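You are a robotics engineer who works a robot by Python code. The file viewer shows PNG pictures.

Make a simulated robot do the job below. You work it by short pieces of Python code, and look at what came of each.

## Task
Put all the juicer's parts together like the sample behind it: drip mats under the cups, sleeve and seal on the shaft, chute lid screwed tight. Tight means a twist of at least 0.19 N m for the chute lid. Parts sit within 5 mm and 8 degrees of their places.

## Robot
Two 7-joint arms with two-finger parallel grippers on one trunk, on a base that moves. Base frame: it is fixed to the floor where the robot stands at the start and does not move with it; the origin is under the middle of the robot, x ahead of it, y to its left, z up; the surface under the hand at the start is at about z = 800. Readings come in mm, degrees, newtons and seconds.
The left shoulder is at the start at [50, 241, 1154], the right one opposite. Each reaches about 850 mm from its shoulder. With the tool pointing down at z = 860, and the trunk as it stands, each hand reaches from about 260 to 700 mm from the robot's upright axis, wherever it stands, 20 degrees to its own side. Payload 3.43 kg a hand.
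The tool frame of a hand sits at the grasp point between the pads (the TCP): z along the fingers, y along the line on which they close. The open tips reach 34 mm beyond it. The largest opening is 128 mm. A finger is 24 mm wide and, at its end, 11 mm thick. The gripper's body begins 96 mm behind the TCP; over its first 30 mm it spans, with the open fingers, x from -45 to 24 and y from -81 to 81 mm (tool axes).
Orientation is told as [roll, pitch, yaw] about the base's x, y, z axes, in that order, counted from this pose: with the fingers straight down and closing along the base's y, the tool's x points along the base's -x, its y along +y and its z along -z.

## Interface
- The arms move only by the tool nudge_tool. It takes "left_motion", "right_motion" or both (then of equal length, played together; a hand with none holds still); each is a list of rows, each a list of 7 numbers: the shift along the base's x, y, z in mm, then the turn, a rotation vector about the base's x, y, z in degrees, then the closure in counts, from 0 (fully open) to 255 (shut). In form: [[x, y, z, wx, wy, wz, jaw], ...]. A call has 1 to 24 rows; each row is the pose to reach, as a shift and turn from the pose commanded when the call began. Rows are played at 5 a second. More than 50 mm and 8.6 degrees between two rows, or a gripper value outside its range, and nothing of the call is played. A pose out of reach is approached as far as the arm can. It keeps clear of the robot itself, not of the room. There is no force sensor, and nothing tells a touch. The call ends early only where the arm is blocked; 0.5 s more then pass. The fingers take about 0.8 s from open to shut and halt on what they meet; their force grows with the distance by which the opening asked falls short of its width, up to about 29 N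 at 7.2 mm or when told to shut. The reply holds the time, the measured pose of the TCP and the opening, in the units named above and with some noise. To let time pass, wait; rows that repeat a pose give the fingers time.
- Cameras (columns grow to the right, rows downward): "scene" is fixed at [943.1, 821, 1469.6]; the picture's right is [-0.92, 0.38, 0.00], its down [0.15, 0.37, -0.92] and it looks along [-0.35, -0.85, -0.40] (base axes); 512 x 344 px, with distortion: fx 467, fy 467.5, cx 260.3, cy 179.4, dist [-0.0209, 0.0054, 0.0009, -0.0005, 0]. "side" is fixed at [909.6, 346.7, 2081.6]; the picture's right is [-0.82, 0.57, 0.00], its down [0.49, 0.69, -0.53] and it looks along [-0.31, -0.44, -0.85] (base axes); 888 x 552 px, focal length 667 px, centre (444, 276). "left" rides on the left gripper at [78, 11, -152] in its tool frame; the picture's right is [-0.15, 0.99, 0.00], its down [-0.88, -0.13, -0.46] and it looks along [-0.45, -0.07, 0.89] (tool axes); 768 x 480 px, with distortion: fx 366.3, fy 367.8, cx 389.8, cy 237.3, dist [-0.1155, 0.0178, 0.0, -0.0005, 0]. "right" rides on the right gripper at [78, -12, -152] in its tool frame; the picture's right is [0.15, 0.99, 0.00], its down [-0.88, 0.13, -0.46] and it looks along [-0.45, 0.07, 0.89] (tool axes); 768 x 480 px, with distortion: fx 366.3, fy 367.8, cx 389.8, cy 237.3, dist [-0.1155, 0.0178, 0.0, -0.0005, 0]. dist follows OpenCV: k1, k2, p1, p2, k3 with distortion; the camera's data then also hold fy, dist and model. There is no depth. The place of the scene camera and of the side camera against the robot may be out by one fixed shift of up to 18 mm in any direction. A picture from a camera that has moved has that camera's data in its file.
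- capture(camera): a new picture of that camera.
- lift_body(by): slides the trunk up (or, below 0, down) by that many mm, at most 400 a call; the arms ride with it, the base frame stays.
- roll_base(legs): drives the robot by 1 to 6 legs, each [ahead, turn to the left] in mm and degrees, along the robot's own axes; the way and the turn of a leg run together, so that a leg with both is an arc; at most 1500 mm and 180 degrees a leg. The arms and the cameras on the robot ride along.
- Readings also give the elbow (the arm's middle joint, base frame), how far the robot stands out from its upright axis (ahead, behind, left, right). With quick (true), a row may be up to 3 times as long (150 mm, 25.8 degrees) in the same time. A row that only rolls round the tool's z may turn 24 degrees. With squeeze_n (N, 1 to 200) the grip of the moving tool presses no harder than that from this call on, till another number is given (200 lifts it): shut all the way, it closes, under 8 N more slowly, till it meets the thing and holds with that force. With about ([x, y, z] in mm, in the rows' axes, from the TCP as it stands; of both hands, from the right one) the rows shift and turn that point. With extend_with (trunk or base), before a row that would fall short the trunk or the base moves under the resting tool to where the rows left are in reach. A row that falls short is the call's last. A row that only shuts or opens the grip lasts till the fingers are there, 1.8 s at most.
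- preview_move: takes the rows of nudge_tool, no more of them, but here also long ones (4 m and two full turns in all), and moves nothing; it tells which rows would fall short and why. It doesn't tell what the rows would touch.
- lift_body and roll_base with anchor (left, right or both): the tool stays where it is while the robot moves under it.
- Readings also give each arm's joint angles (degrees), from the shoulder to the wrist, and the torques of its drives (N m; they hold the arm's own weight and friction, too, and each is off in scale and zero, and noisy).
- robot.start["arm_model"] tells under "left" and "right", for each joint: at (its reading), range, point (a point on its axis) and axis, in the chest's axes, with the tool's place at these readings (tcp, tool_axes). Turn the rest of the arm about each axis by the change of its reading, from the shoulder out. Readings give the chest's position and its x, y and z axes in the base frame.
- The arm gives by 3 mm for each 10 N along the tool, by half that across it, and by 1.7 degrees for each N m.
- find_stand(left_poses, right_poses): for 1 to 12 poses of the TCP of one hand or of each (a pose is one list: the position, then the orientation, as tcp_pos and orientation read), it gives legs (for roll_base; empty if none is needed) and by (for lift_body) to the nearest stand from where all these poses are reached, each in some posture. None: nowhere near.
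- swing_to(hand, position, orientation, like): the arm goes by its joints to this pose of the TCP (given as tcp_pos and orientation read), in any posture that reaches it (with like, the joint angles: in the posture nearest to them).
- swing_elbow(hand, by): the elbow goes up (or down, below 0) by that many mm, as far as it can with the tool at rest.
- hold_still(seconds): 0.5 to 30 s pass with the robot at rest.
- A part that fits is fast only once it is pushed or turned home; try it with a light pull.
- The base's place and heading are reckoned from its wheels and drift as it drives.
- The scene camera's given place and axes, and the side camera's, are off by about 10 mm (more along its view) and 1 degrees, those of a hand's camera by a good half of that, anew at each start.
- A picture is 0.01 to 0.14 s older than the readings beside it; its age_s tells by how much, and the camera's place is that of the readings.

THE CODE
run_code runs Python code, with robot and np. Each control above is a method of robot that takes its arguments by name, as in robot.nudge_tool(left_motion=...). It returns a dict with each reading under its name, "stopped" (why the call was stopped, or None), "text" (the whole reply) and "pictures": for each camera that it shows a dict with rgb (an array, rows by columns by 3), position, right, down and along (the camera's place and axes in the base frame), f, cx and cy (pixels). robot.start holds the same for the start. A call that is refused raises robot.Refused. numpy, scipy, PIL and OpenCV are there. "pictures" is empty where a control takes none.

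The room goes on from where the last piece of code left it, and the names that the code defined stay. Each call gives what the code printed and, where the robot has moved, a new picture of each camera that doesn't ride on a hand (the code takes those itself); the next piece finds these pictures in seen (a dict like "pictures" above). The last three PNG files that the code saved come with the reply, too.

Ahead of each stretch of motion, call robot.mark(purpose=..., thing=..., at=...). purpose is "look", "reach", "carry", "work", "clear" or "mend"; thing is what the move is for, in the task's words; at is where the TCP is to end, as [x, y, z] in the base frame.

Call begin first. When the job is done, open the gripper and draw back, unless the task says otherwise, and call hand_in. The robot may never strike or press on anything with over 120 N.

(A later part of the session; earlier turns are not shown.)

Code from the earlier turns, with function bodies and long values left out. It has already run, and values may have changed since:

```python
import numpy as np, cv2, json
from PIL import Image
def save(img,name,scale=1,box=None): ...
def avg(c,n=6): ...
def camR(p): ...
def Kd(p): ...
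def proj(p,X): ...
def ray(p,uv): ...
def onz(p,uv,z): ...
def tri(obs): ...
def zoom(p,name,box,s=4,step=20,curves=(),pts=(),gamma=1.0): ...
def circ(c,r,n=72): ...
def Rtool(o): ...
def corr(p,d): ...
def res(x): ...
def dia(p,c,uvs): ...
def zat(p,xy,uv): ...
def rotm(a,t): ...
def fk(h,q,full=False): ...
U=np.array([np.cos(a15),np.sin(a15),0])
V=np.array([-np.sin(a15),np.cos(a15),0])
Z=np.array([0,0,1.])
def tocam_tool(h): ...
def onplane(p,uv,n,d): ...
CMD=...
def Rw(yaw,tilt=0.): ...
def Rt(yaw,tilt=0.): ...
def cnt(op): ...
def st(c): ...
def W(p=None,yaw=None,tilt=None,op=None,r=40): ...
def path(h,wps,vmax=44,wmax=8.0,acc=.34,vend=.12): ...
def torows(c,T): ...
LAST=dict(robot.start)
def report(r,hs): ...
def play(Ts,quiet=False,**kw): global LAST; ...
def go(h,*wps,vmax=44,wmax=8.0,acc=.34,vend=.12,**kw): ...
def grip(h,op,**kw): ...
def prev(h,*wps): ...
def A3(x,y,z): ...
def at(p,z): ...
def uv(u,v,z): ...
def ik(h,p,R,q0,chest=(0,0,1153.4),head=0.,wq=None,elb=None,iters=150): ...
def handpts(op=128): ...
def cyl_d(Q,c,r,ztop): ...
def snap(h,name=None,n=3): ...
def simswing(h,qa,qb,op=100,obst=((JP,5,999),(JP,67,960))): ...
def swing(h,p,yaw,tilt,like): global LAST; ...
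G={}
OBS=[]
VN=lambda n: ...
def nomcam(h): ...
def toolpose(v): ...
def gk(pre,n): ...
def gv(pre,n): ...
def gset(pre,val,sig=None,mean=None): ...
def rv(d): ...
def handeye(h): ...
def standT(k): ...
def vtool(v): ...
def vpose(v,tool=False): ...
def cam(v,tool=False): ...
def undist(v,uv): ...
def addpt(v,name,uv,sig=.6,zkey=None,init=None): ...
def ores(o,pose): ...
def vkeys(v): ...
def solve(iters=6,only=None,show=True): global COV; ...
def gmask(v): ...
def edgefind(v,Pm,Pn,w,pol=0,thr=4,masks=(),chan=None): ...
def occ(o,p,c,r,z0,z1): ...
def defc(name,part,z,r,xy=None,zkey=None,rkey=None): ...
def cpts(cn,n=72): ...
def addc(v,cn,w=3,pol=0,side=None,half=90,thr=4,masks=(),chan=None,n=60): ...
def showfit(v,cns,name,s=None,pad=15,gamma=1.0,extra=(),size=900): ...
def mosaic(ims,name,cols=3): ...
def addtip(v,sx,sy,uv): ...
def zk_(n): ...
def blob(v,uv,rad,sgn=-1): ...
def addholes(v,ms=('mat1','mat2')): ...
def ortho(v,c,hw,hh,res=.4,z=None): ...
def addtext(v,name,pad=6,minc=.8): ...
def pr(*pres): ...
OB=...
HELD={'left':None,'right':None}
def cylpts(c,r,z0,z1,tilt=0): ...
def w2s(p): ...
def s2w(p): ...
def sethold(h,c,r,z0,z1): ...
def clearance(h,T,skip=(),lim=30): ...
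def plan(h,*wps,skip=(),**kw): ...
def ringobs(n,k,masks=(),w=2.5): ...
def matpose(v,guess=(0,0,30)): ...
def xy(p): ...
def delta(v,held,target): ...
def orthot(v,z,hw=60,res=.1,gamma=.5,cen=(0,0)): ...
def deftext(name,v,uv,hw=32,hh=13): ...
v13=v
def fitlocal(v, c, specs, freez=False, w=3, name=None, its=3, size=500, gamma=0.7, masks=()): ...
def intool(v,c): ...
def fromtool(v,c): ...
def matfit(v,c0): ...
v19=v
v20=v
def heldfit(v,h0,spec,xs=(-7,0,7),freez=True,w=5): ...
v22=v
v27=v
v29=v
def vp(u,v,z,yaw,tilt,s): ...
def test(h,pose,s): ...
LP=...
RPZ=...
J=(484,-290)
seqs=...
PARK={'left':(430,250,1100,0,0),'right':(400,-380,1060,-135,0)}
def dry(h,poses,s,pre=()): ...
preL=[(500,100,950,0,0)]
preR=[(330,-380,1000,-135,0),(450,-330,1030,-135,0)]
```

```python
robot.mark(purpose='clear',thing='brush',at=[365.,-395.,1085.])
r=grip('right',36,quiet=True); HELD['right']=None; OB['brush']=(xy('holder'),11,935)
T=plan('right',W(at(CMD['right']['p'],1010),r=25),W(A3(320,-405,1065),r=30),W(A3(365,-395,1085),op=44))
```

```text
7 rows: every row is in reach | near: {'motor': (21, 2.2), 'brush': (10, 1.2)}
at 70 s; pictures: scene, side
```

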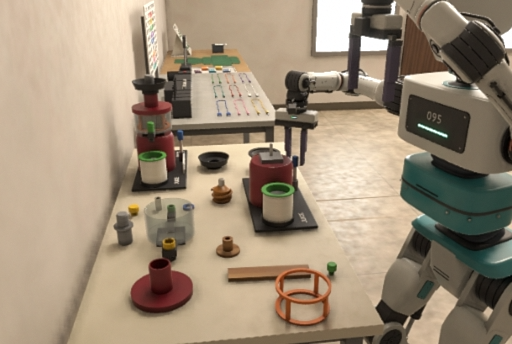

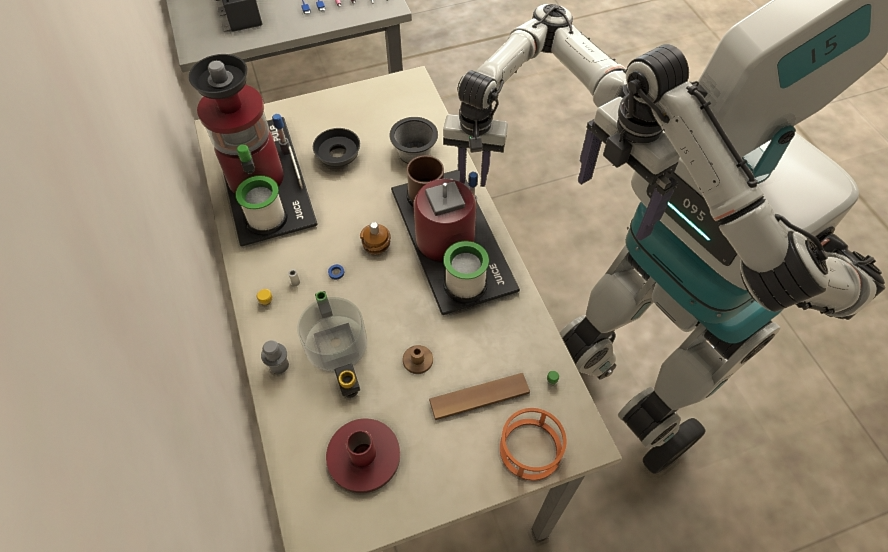

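```python
r=play({'right':T}); v=snap('right'); v31=v
print(addtext(v,'PU',4),addtext(v,'JU',4),addtext(v,'J'))
zoom(v,'r.png',(0,0,768,480),2,40)
zoom(v29,'a.png',(420,0,620,140),7,20)
# base path check in the table frame
def basepath(legs,start=(0,0,15.0)):
    x,y,th=start; out=[]
    for a,t in legs:
        for i in range(40):
            th+=t/80; x+=a/40*np.cos(np.radians(th)); y+=a/40*np.sin(np.radians(th)); th+=t/80; out.append((x,y,th))
    return np.array(out)
u0,v0=188,-225; th0=2*np.degrees(np.arctan2(-v0,u0)); Rr=u0/np.sin(np.radians(th0)); legs=[[0,-(th0+15.0)],[Rr*np.radians(th0),th0-.2]]
B=basepath(legs); print(legs,B[-1])
for nm,pt in dict(hipL=(60,220),tealL=(140,150),rearL=(-280,200),sideL=(50,296),kneeL=(230,200),handR=(365,-395),elbowR=(60,-600)).items():
    Q=B[:,:2]+np.c_[pt[0]*np.cos(np.radians(B[:,2]))-pt[1]*np.sin(np.radians(B[:,2])),pt[0]*np.sin(np.radians(B[:,2]))+pt[1]*np.cos(np.radians(B[:,2]))]
    print(nm,'max u',np.round(Q[Q[:,0].argmax()]),'min v',round(Q[:,1].min()),'to table leg',round(np.linalg.norm(Q-[385,255],axis=1).min()),'to sample',round(np.linalg.norm(Q-[861,-617],axis=1).min()))
sd=cam('side0'); print('left leg',onz(sd,[(541,541)],0)@U,onz(sd,[(541,541)],0)@V,'table corners',[np.round([q@U,q@V]) for q in onz(sd,[(425,66),(195,120),(621.5,457.5)],800)], 'other table',[np.round([q@U,q@V]) for q in onz(sd,[(411,17)],760)])
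```

```text
right cmd [ 365. -395. 1085.] -135.0 0.0 err [-0.1  0.5 -0.2] [-0.07 -0.21  0.1 ] open 43.7 
   q [118.3, 76.3, -90.1, 108.5, -74.0, 113.5, -9.6] tau [6.07, -4.5, 5.49, -0.82, 0.0, -0.03, -0.14] elbow [131.5, -538.5, 1198.0]
   t 71.8 chest [0.4, -0.2, 1151.8] stopped None
('PU', 0.99, 0.1, 0.6) ('JU', 0.99, 0.3, 0.4) ('J', 0.99, 0.5, 0.4)
[[0, np.float64(-115.23873795502638)], [np.float64(334.2276065431098), np.float64(100.03873795502638)]] [ 187.72256213 -225.46655865   -0.2       ]
hipL max u [255. -34.] min v -98 to table leg 234 to sample 824
tealL max u [328. -76.] min v -180 to table leg 257 to sample 744
rearL max u [247. 240.] min v -24 to table leg 139 to sample 1054
sideL max u [304. -36.] min v -102 to table leg 162 to sample 775
kneeL max u [419. -36.] min v -264 to table leg 157 to sample 660
handR max u [ 551. -622.] min v -725 to table leg 567 to sample 310
elbowR max u [ 246. -826.] min v -828 to table leg 853 to sample 650
left leg [388.46280594] [287.96400242] table corners [array([ 331., -882.]), array([ 977., -887.]), array([334., 308.])] other table [array([  284., -1157.])]
at 72 s; pictures: scene, side, r.png, a.png
```

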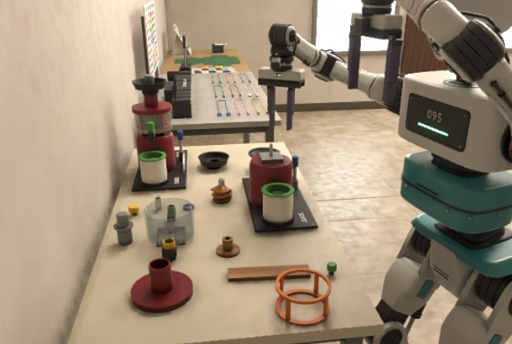

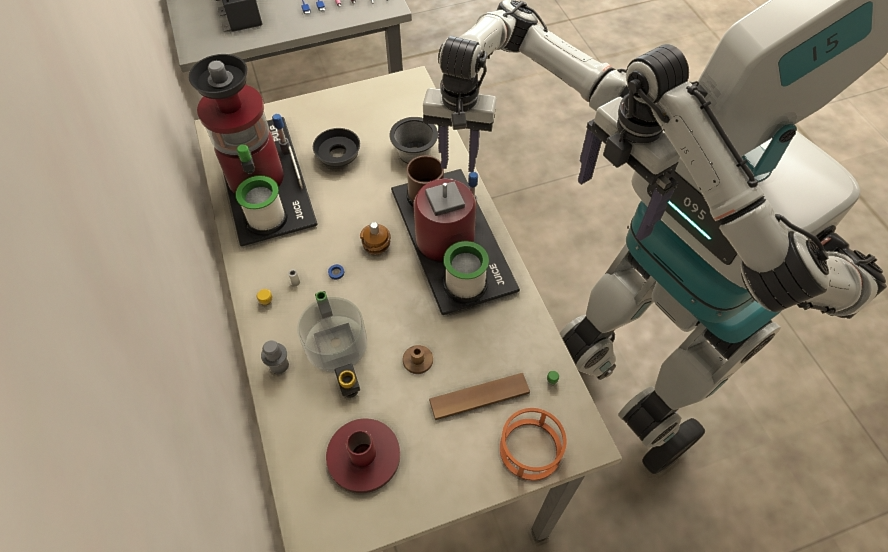

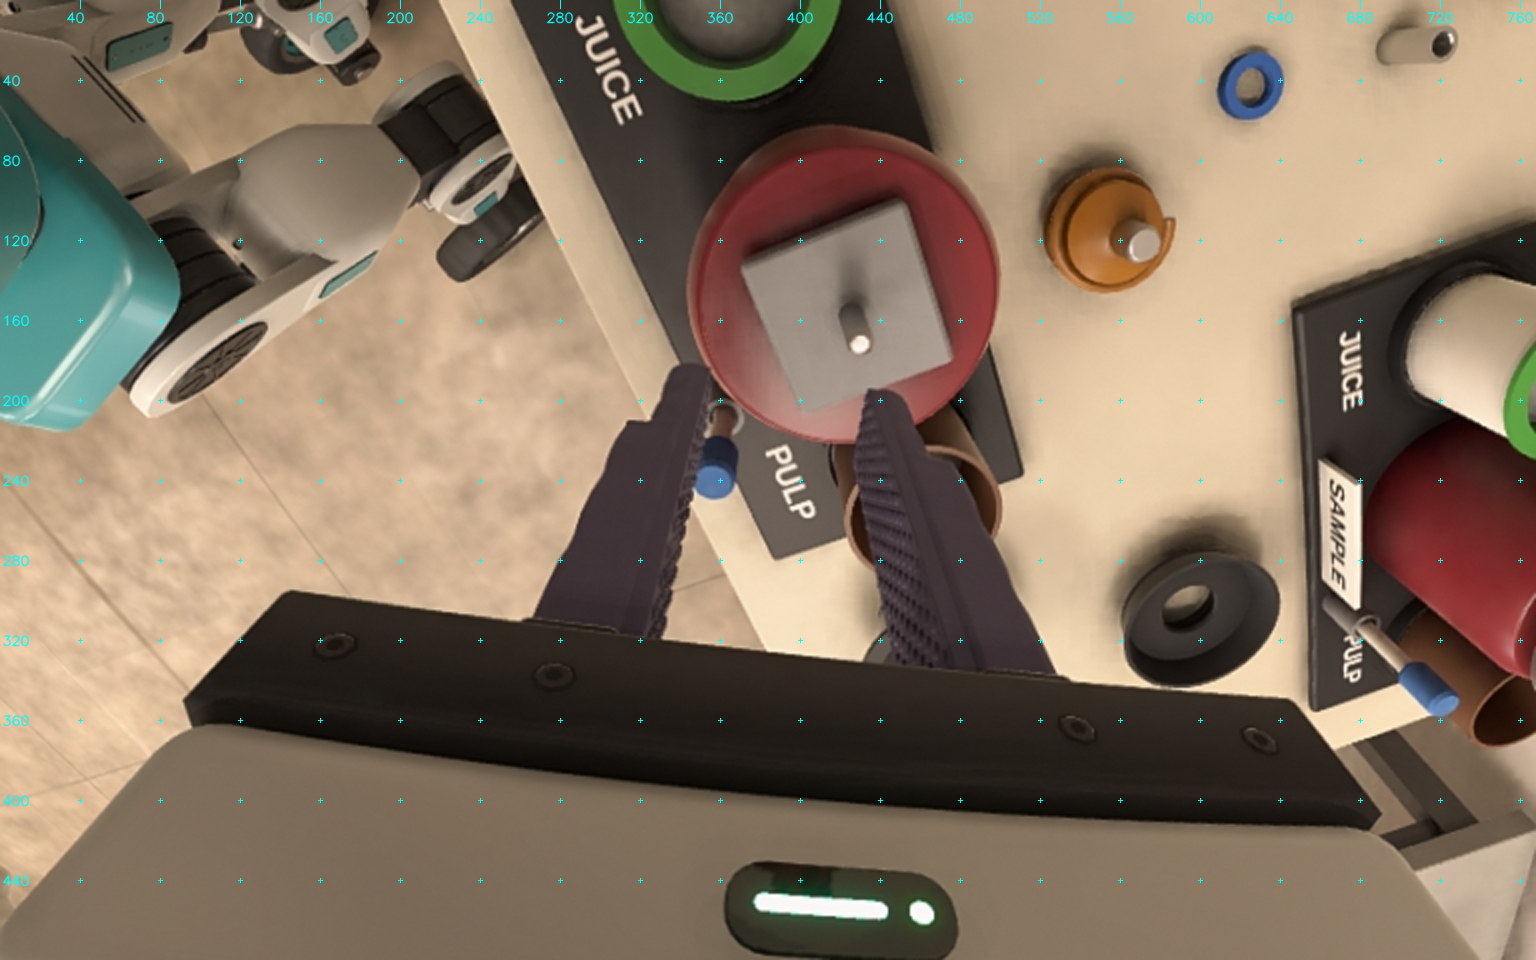

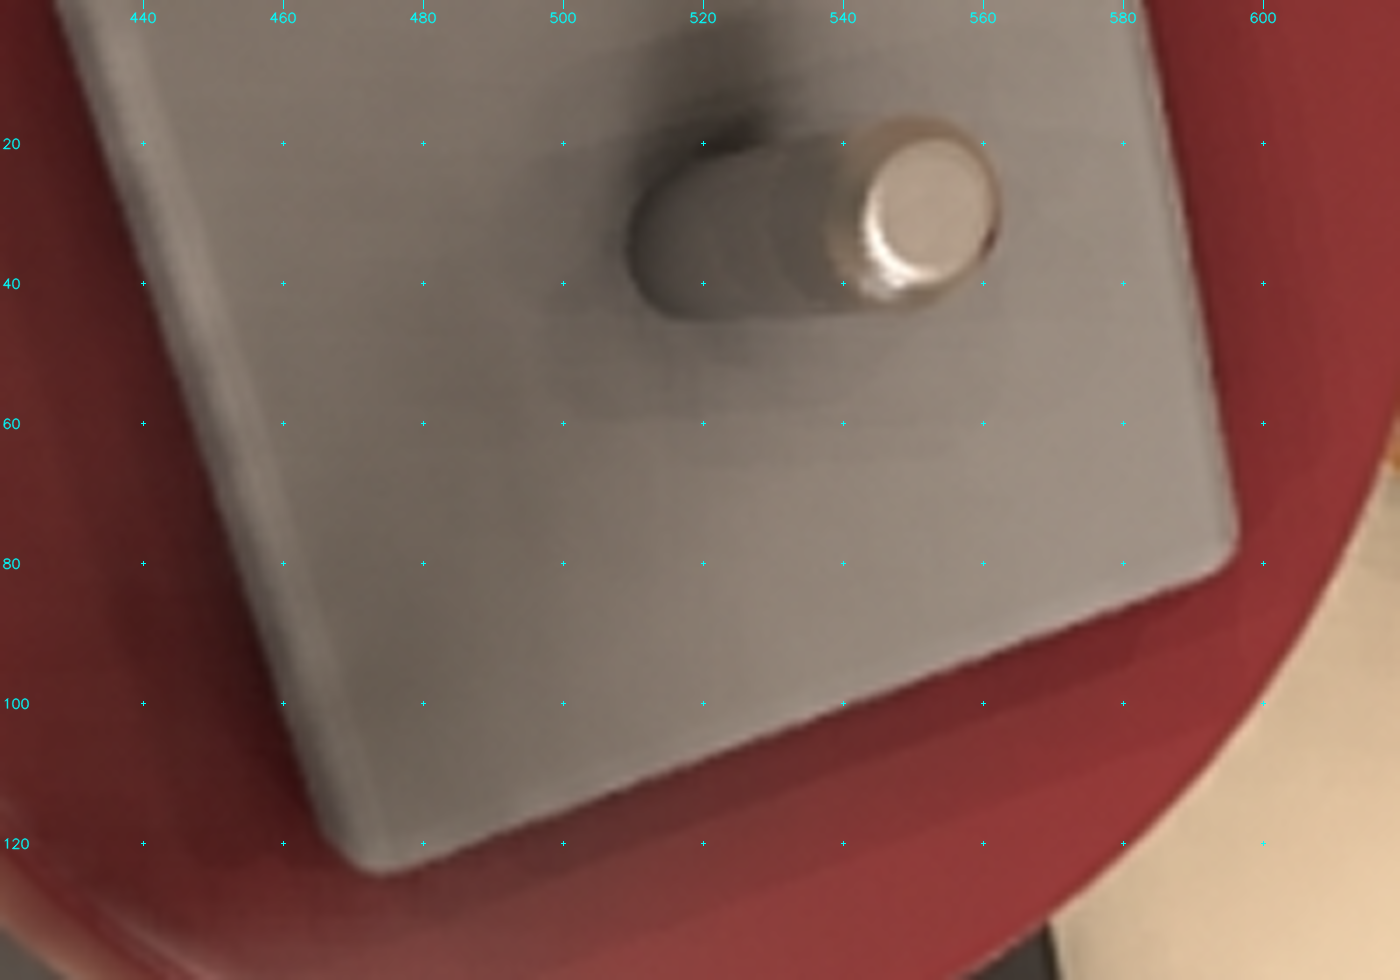

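```python
robot.mark(purpose='reach',thing='bowl',at=list(map(float,uv(728,-108,900))))
pose0=(np.array(LAST['chest position']),np.array(LAST['chest axes']))
r=robot.roll_base(legs=[[0.0,-115.2],[334.2,100.0]]); print(r['text']); LAST=r
```

```text
clock: 81.2
left_tcp_pos: [403.4, -384.7, 1253.4]
left_orientation: [0.0, 0.0, -12.5]
left_opening: 127.9
left_joint angles: [128.9, -2.2, -69.4, 73.0, 125.6, -115.1, 90.6]
left_joint torques: [10.43, 3.03, 3.92, -2.25, 0.11, -0.03, -0.05]
left_elbow: [446.8, -119.7, 1347.0]
right_tcp_pos: [394.0, -730.4, 1085.0]
right_orientation: [-0.2, 0.1, -147.5]
right_opening: 43.7
right_joint angles: [118.1, 76.4, -89.8, 108.4, -74.0, 113.6, -9.6]
right_joint torques: [7.01, -4.55, 5.8, -0.49, 0.07, -0.01, -0.1]
right_elbow: [136.1, -819.1, 1194.9]
trunk travel left (down, up): [-323.0, 78.0]
robot x, y, heading: [122.7, -266.4, -12.2]
stands out: [432.0, 280.0, 296.0, 599.0]
chest position: [123.4, -264.8, 1152.9]
chest axes: [[0.9764, -0.2162, 0.0003], [0.2162, 0.9764, 0.0001], [-0.0004, -0.0001, 1.0]]
cut short: leg 2
at 81 s; pictures: scene, side
```

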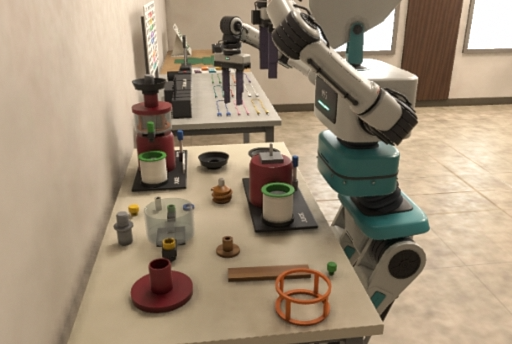

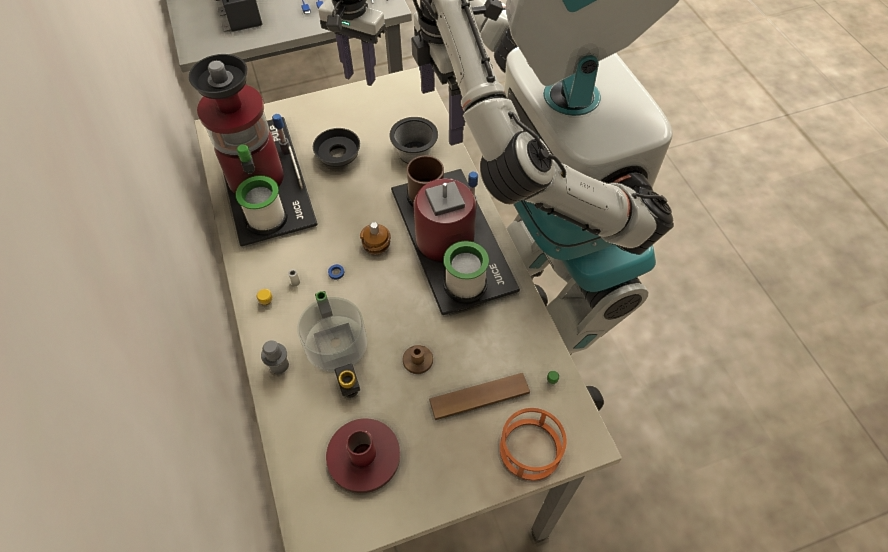

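```python
print({k:v_ for k,v_ in r.items() if k in('stopped','cut short')})
STAND=1; gset('stand1',[0,0,0],[15,15,2])
ch=np.array(r['chest position']); Rh=np.array(r['chest axes']).T; hd=np.degrees(np.arctan2(Rh[1,0],Rh[0,0])); print(hd)
for h in CMD:
    p=ch+Rh@(CMD[h]['p']-pose0[0]); print(h,np.round(p,1),r[h+'_tcp_pos']); CMD[h]['p']=(p+np.array(r[h+'_tcp_pos']))/2; CMD[h]['yaw']+=hd
vl=snap('left'); vr=snap('right'); vd=snap('side',n=6); vs=snap('scene',n=6); print(vl['name'],vr['name'],vd['name'],vs['name'])
for a,b,box in((VN('side0'),vd,(200,260,450,520)),(VN('side0'),vd,(190,50,370,250))):
    f=lambda x:x['rgb'][box[1]:box[3],box[0]:box[2]].astype(np.float32).mean(2); print('shift',cv2.phaseCorrelate(f(a),f(b)))
zoom(vl,'l.png',(0,0,768,480),2,40,curves=[proj(cam(vl),circ(at(xy('RP'),906.5),39.7)),proj(cam(vl),circ(at(xy('RJ'),910),47))])
zoom(vr,'r.png',(0,0,768,480),2,40,curves=[proj(cam(vr),circ(at(xy('RP'),906.5),39.7)),proj(cam(vr),circ(at(xy('RJ'),910),47))])
zoom(vs,'a.png',(240,120,440,344),6,0)
```

```text
{'stopped': None, 'cut short': 'leg 2'}
-12.485307667987653
right [ 394.1 -729.1 1086.2] [394.0, -730.4, 1085.0]
left [ 403.  -384.6 1253.8] [403.4, -384.7, 1253.4]
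left32 right33 side34 scene35
shift ((0.04535306028627417, -0.025580096366923044), 0.6762230936686198)
shift ((-0.011114040109234224, 0.03308511552702953), 0.8479513274033864)
at 81 s; pictures: l.png, r.png, a.png
```

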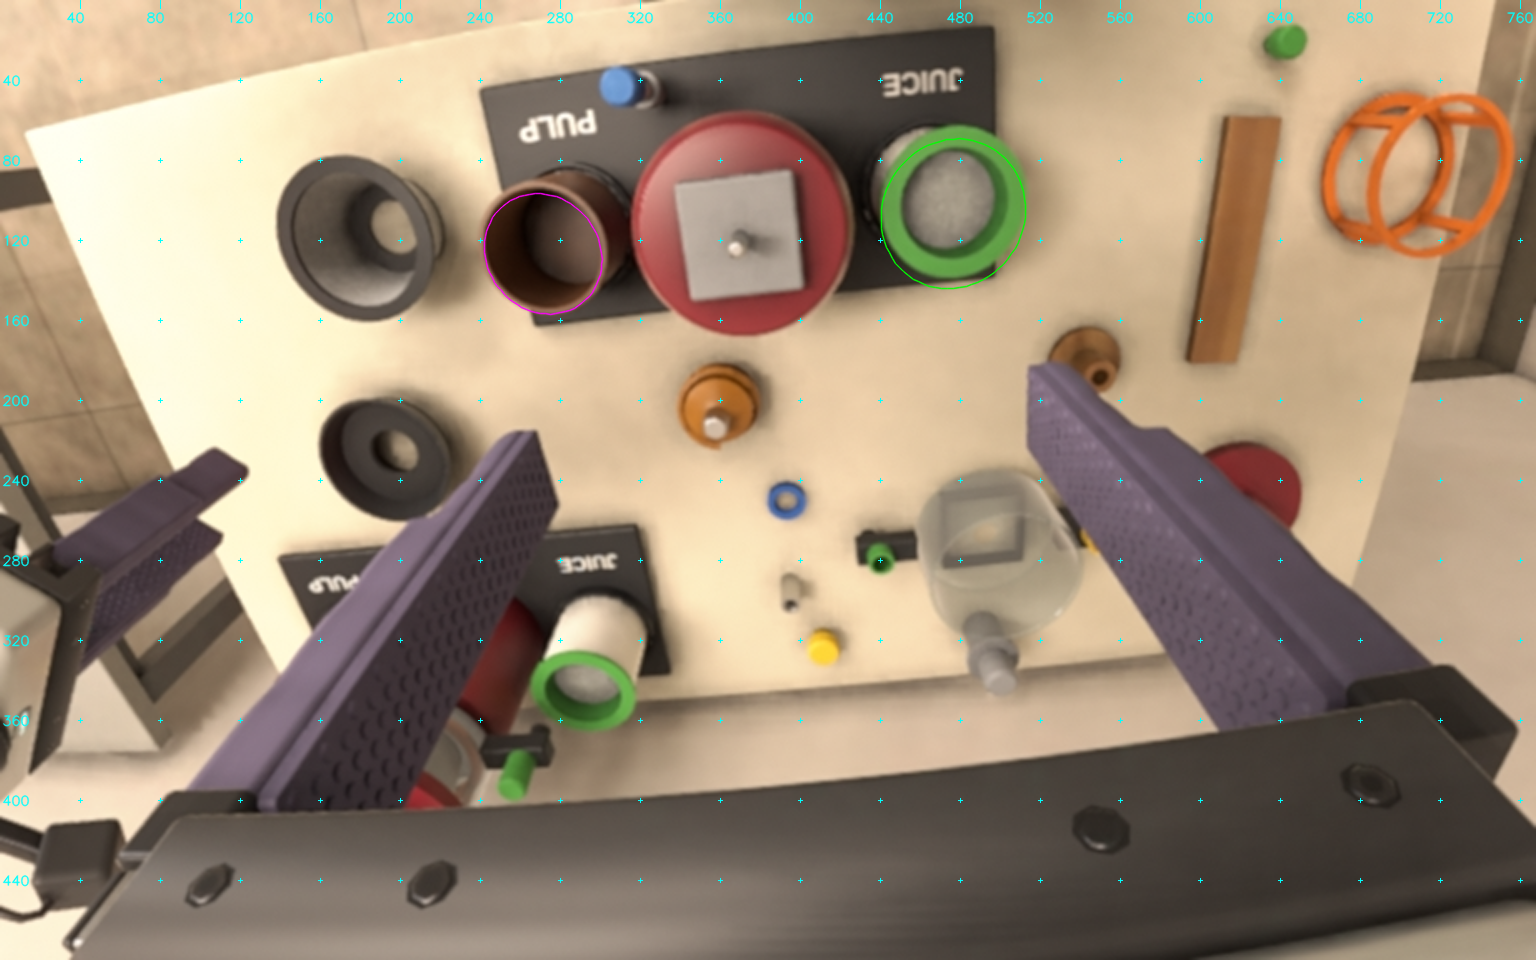

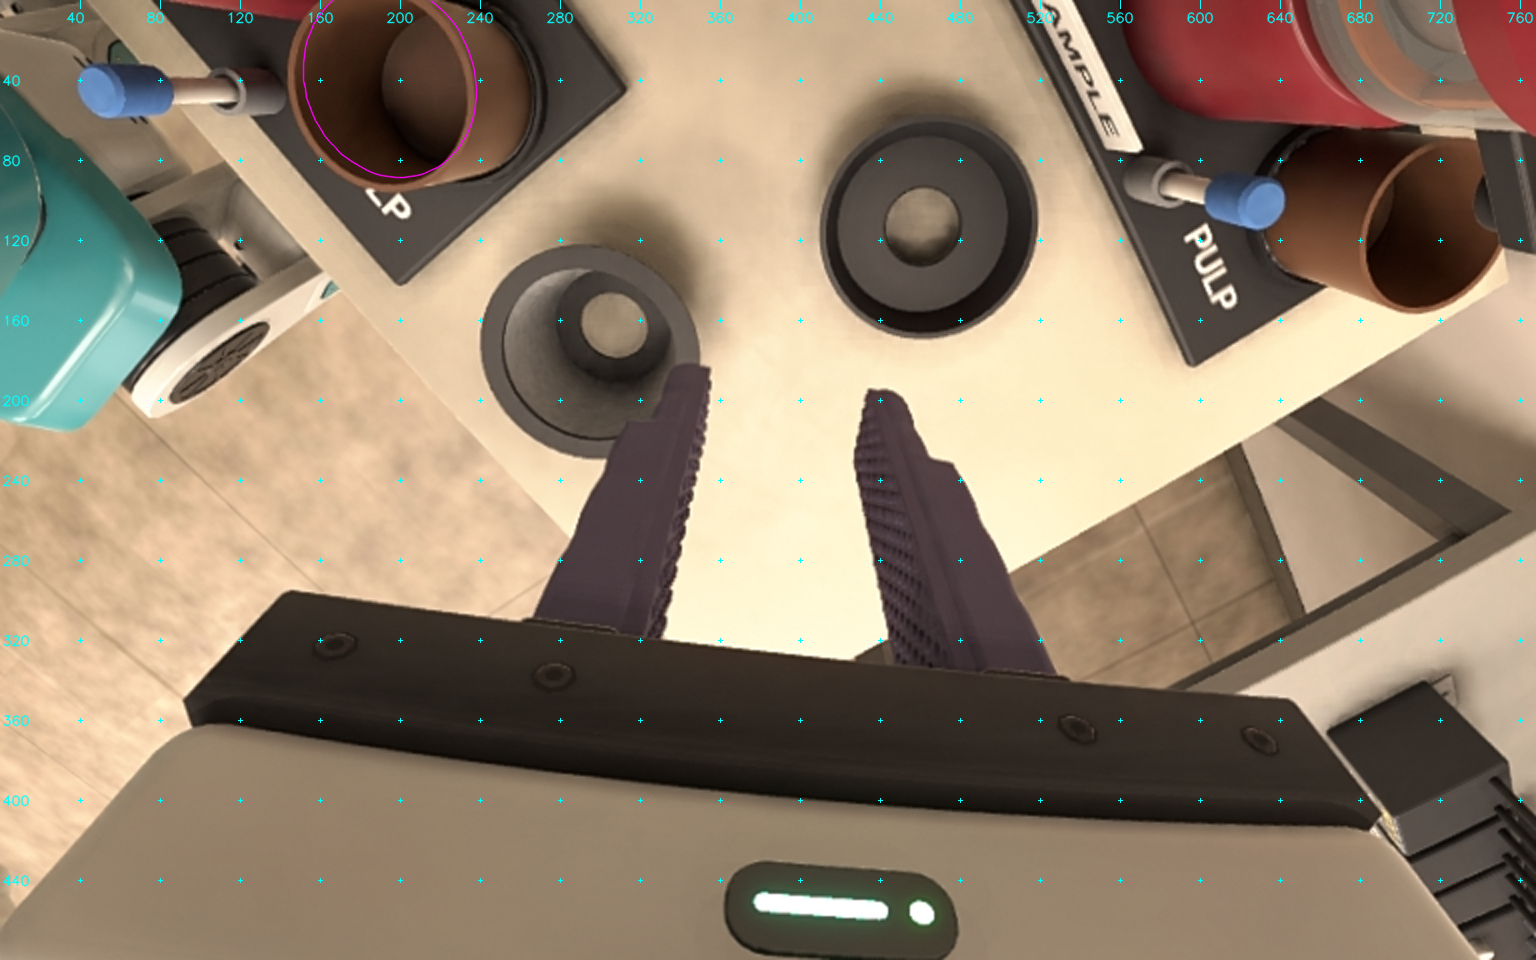

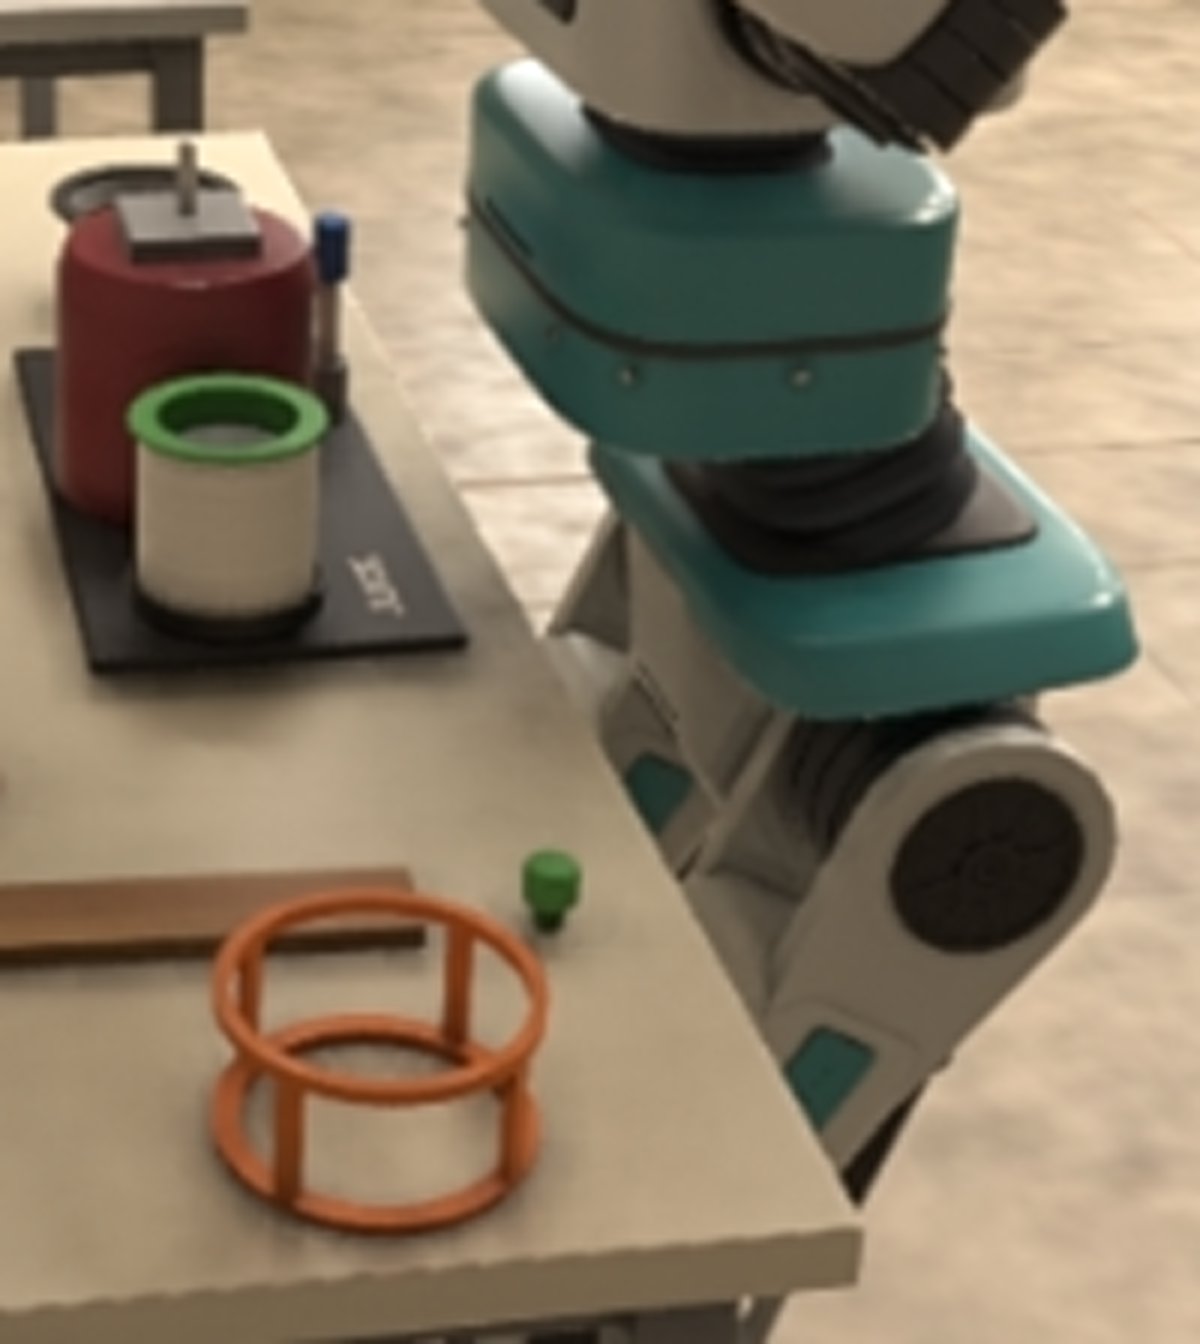

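```python
addpt(vl,'Pshaft',(368,123.5),1.); addpt(vl,'Pauger',(357,212.5),1.); addpt(vl,'Pgplug',(645,19.5),1.5); addpt(vl,'Pyplug',(411.5,325),1.5)
addpt(v31,'Pshaft',(429.7,171.5),.6); addpt(v29,'Pshaft',(552.7,28.7),.6); addpt(v31,'Pauger',(571.5,122),.8); addpt(v19,'Pauger',(627,70.5),.8)
OBS[:]=[o for o in OBS if not(o['name'][:4]=='Psq_' or o['name'] in('Pbcup','Pwcup','Psieve','Pholder'))]
solve(show=False); print(np.round(gv('stand1',3),2))
print(addtext(vl,'J',8),addtext(vl,'P',8),addtext(v31,'P'),addtext(v19,'P'))
defc('in','bc2',906.5,39.7,xy('RP'))
solve(show=False)
for it in range(2):
    for w_ in(v19,v20,v29,vr,vl): addc(w_,'bc2:in',4 if it==0 else 2,1,None,thr=3)
    solve(show=False)
print(np.round(gv('stand1',3),2)); pr('bc2')
G['J.x'],G['J.y']=(xy('RP')+xy('RJ'))[:2]/2; G['J.yaw']=-15.1; G['J.hw']=33.; G['sq.z']=961.5
def addline(v,name,keys,ang,half,w=3,pol=0,chan=None,thr=3,masks=(),n=16):
    if isinstance(v,str): v=VN(v)
    x=[G[k] for k in keys]; a=np.radians(x[3]+ang); N=A3(np.cos(a),np.sin(a),0); Pm=A3(*x[:3])+N*x[4]+np.linspace(-half,half,n)[:,None]*np.cross(Z,N)
    e=edgefind(v,Pm,np.tile(N,(n,1)),w,pol,thr,masks,chan); nm=f'{name}{ang}'
    OBS[:]=[o for o in OBS if not(o['v'] is v and o['name']==nm)]
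    if len(e)>=4: OBS.append(dict(v=v,name=nm,kind='line',keys=keys,ang=ang,uv=e[:,:2],n=undist(v,e[:,:2]),sc=e[:,2],sig=.35*np.sqrt(len(e)/2),c=.6))
    return len(e)
SQ=['J.x','J.y','sq.z','J.yaw','J.hw']
def addsq(v,w=3,masks=()):
    if isinstance(v,str): v=VN(v)
    t=vpose(v)[0]; out=[]
    for ang in(0,90,180,270):
        a=np.radians(G['J.yaw']+ang); N=A3(np.cos(a),np.sin(a),0)
        if (t-xy('J'))@N<G['J.hw']: out.append(addline(v,'sq',SQ,ang,27,w,1,(1,-1,0),masks=masks))
    return out
def sqpts(z=None,hw=None,c=None,yaw=None):
    c=xy('J') if c is None else c; a=np.radians((G['J.yaw'] if yaw is None else yaw)+np.array([45,135,225,315,45])); Q=at(c,G['sq.z'] if z is None else z)+np.c_[np.cos(a),np.sin(a),0*a]*(hw or G['J.hw'])*2**.5
    return np.vstack([np.linspace(p,q,8) for p,q in zip(Q[:-1],Q[1:])])
for it in range(2):
    for n in('right0','right4',v29,v31,vl): addsq(n,4 if it==0 else 2)
    solve(show=it==1)
pr('J','sq','Pshaft','stand1','RP','RJ')
mosaic([showfit(n,[],None,size=480,extra=[sqpts(),circ(at(xy('J'),G['Pshaft.2']),4)]) for n in('right0','right4',v29,v31,vl,'side0')],'a.png')
```

```text
[ 6.38 -3.18 -0.7 ]
('J', 0.94, 0.5, -1.0) ('P', 0.94, 0.5, -1.4) ('P', 0.99, -0.1, 0.1) ('P', 1.0, 0.0, -0.0)
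[ 6.34 -2.65 -0.76]
bc2 x=356.1(0.3) y=-536.7(0.4) z_in=906.7(0.8) r_in=39.7(0.1)
scene [ 3.11  5.83 -7.72 -0.27 -0.34 -0.28] side [-0.83  2.54  7.37 -0.29  0.28  0.29] left [-1.3  -4.25  6.67 -0.06 -0.24  0.53] right [ -1.14   4.16 -11.28  -0.28   0.01  -0.29] 
bad: [('side0', 'Ppl_FL', 1.0), ('left0', 'tip', 1.2), ('left0', 'tip', 1.2), ('left0', 'tip', 0.9), ('left0', 'tip', 0.9), ('right0', 'tip', 1.0), ('right4', 'Pauger', 0.8), ('right4', 'Pshaft', 0.8), ('right5', 'Ppl_NL', 1.6), ('right4', 'tip', 0.9), ('left0', 'bcup:out', 0.9), ('side0', 'bcup:out', 1.4), ('right13', 'bcup:bot', 1.4), ('left32', 'sq90', 0.8)]
J x=391.0(0.3) y=-405.8(0.3) yaw=-15.3(0.2) hw=34.2(0.1)
sq z=962.1(0.8)
Pshaft 0=390.9(0.4) 1=-405.7(0.4) 2=1004.0(1.1)
stand1 0=6.0(0.7) 1=-2.7(0.7) 2=-0.7(0.2)
RP x=356.1(0.3) y=-536.4(0.3)
RJ x=426.6(0.3) y=-274.9(0.3)
at 81 s; pictures: a.png
```

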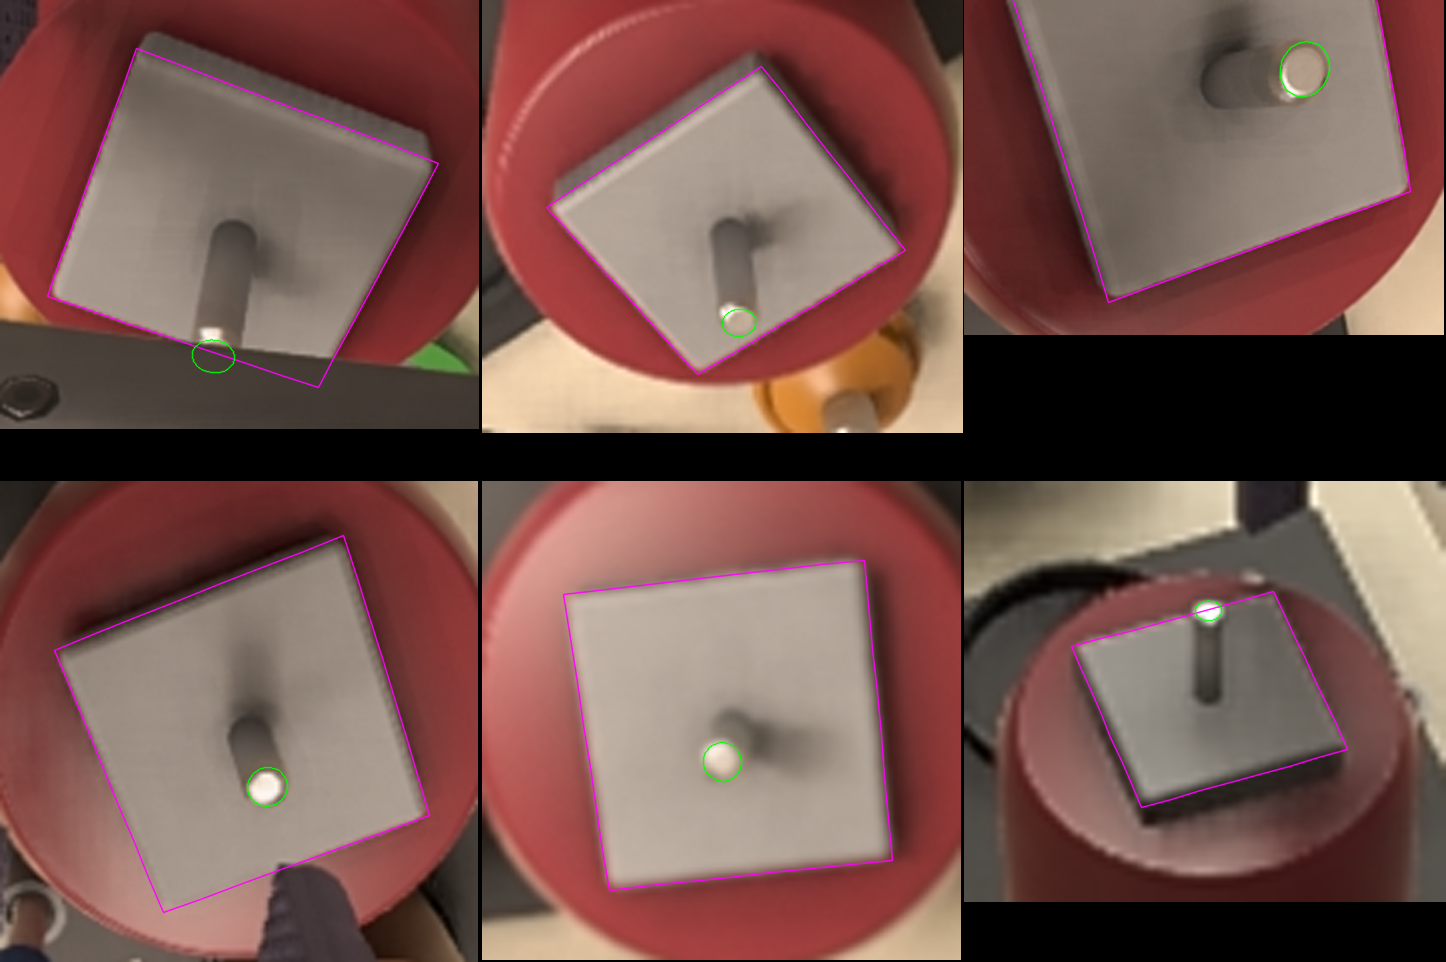

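```python
pr('tip','ring','table','text')
bw=gv('Pbowl',3); print(bw,gv('Pysock',3),gv('Pgsock',3))
defc('out','bowl',893,65,bw[:2]); defc('hole','bowl',815,11)
defc('out','ysock',851,16.5,gv('Pysock',2)); defc('in','ysock',None,13,None,'ysock.z_out')
defc('out','gsock',None,11.3,gv('Pgsock',2),'ysock.z_out'); defc('in','gsock',None,8,None,'ysock.z_out')
def enh(v,box,s,curves=(),step=20):
    x0,y0,x1,y1=box; im=v['rgb'].astype(np.float32); m=np.median(im[y0:y1,x0:x1],(0,1)); return zoom(np.clip((im-m)*2.8+135,0,255).astype(np.uint8),None,box,s,step,curves=curves)
ks=['bowl:out','bowl:hole','ysock:out','gsock:out']
Image.fromarray(enh(v27,(475,80,700,345),5,[proj(cam(v27),cpts(k)) for k in ks])).save('a.png')
Image.fromarray(enh(v22,(525,0,768,300),4.6,[proj(cam(v22),cpts(k)) for k in ks])).save('b.png')
Image.fromarray(enh(v13,(620,165,768,410),5,[proj(cam(v13),cpts(k)) for k in ks])).save('c.png')
```

```text
tip w=11.4(0.2) z=31.8(0.7)
ring z=825.9(0.4) ri=46.4(0.1) ro=49.2(0.1) zf=810.7(-1.0)
table z=802.3(0.6)
text z=814.1(0.5)
[ 737.04123775 -309.36508886  893.83008374] [ 760.46186274 -211.80512269  851.86046487] [ 711.54211603 -409.45987208  850.51880856]
at 81 s; pictures: a.png, b.png, c.png
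```

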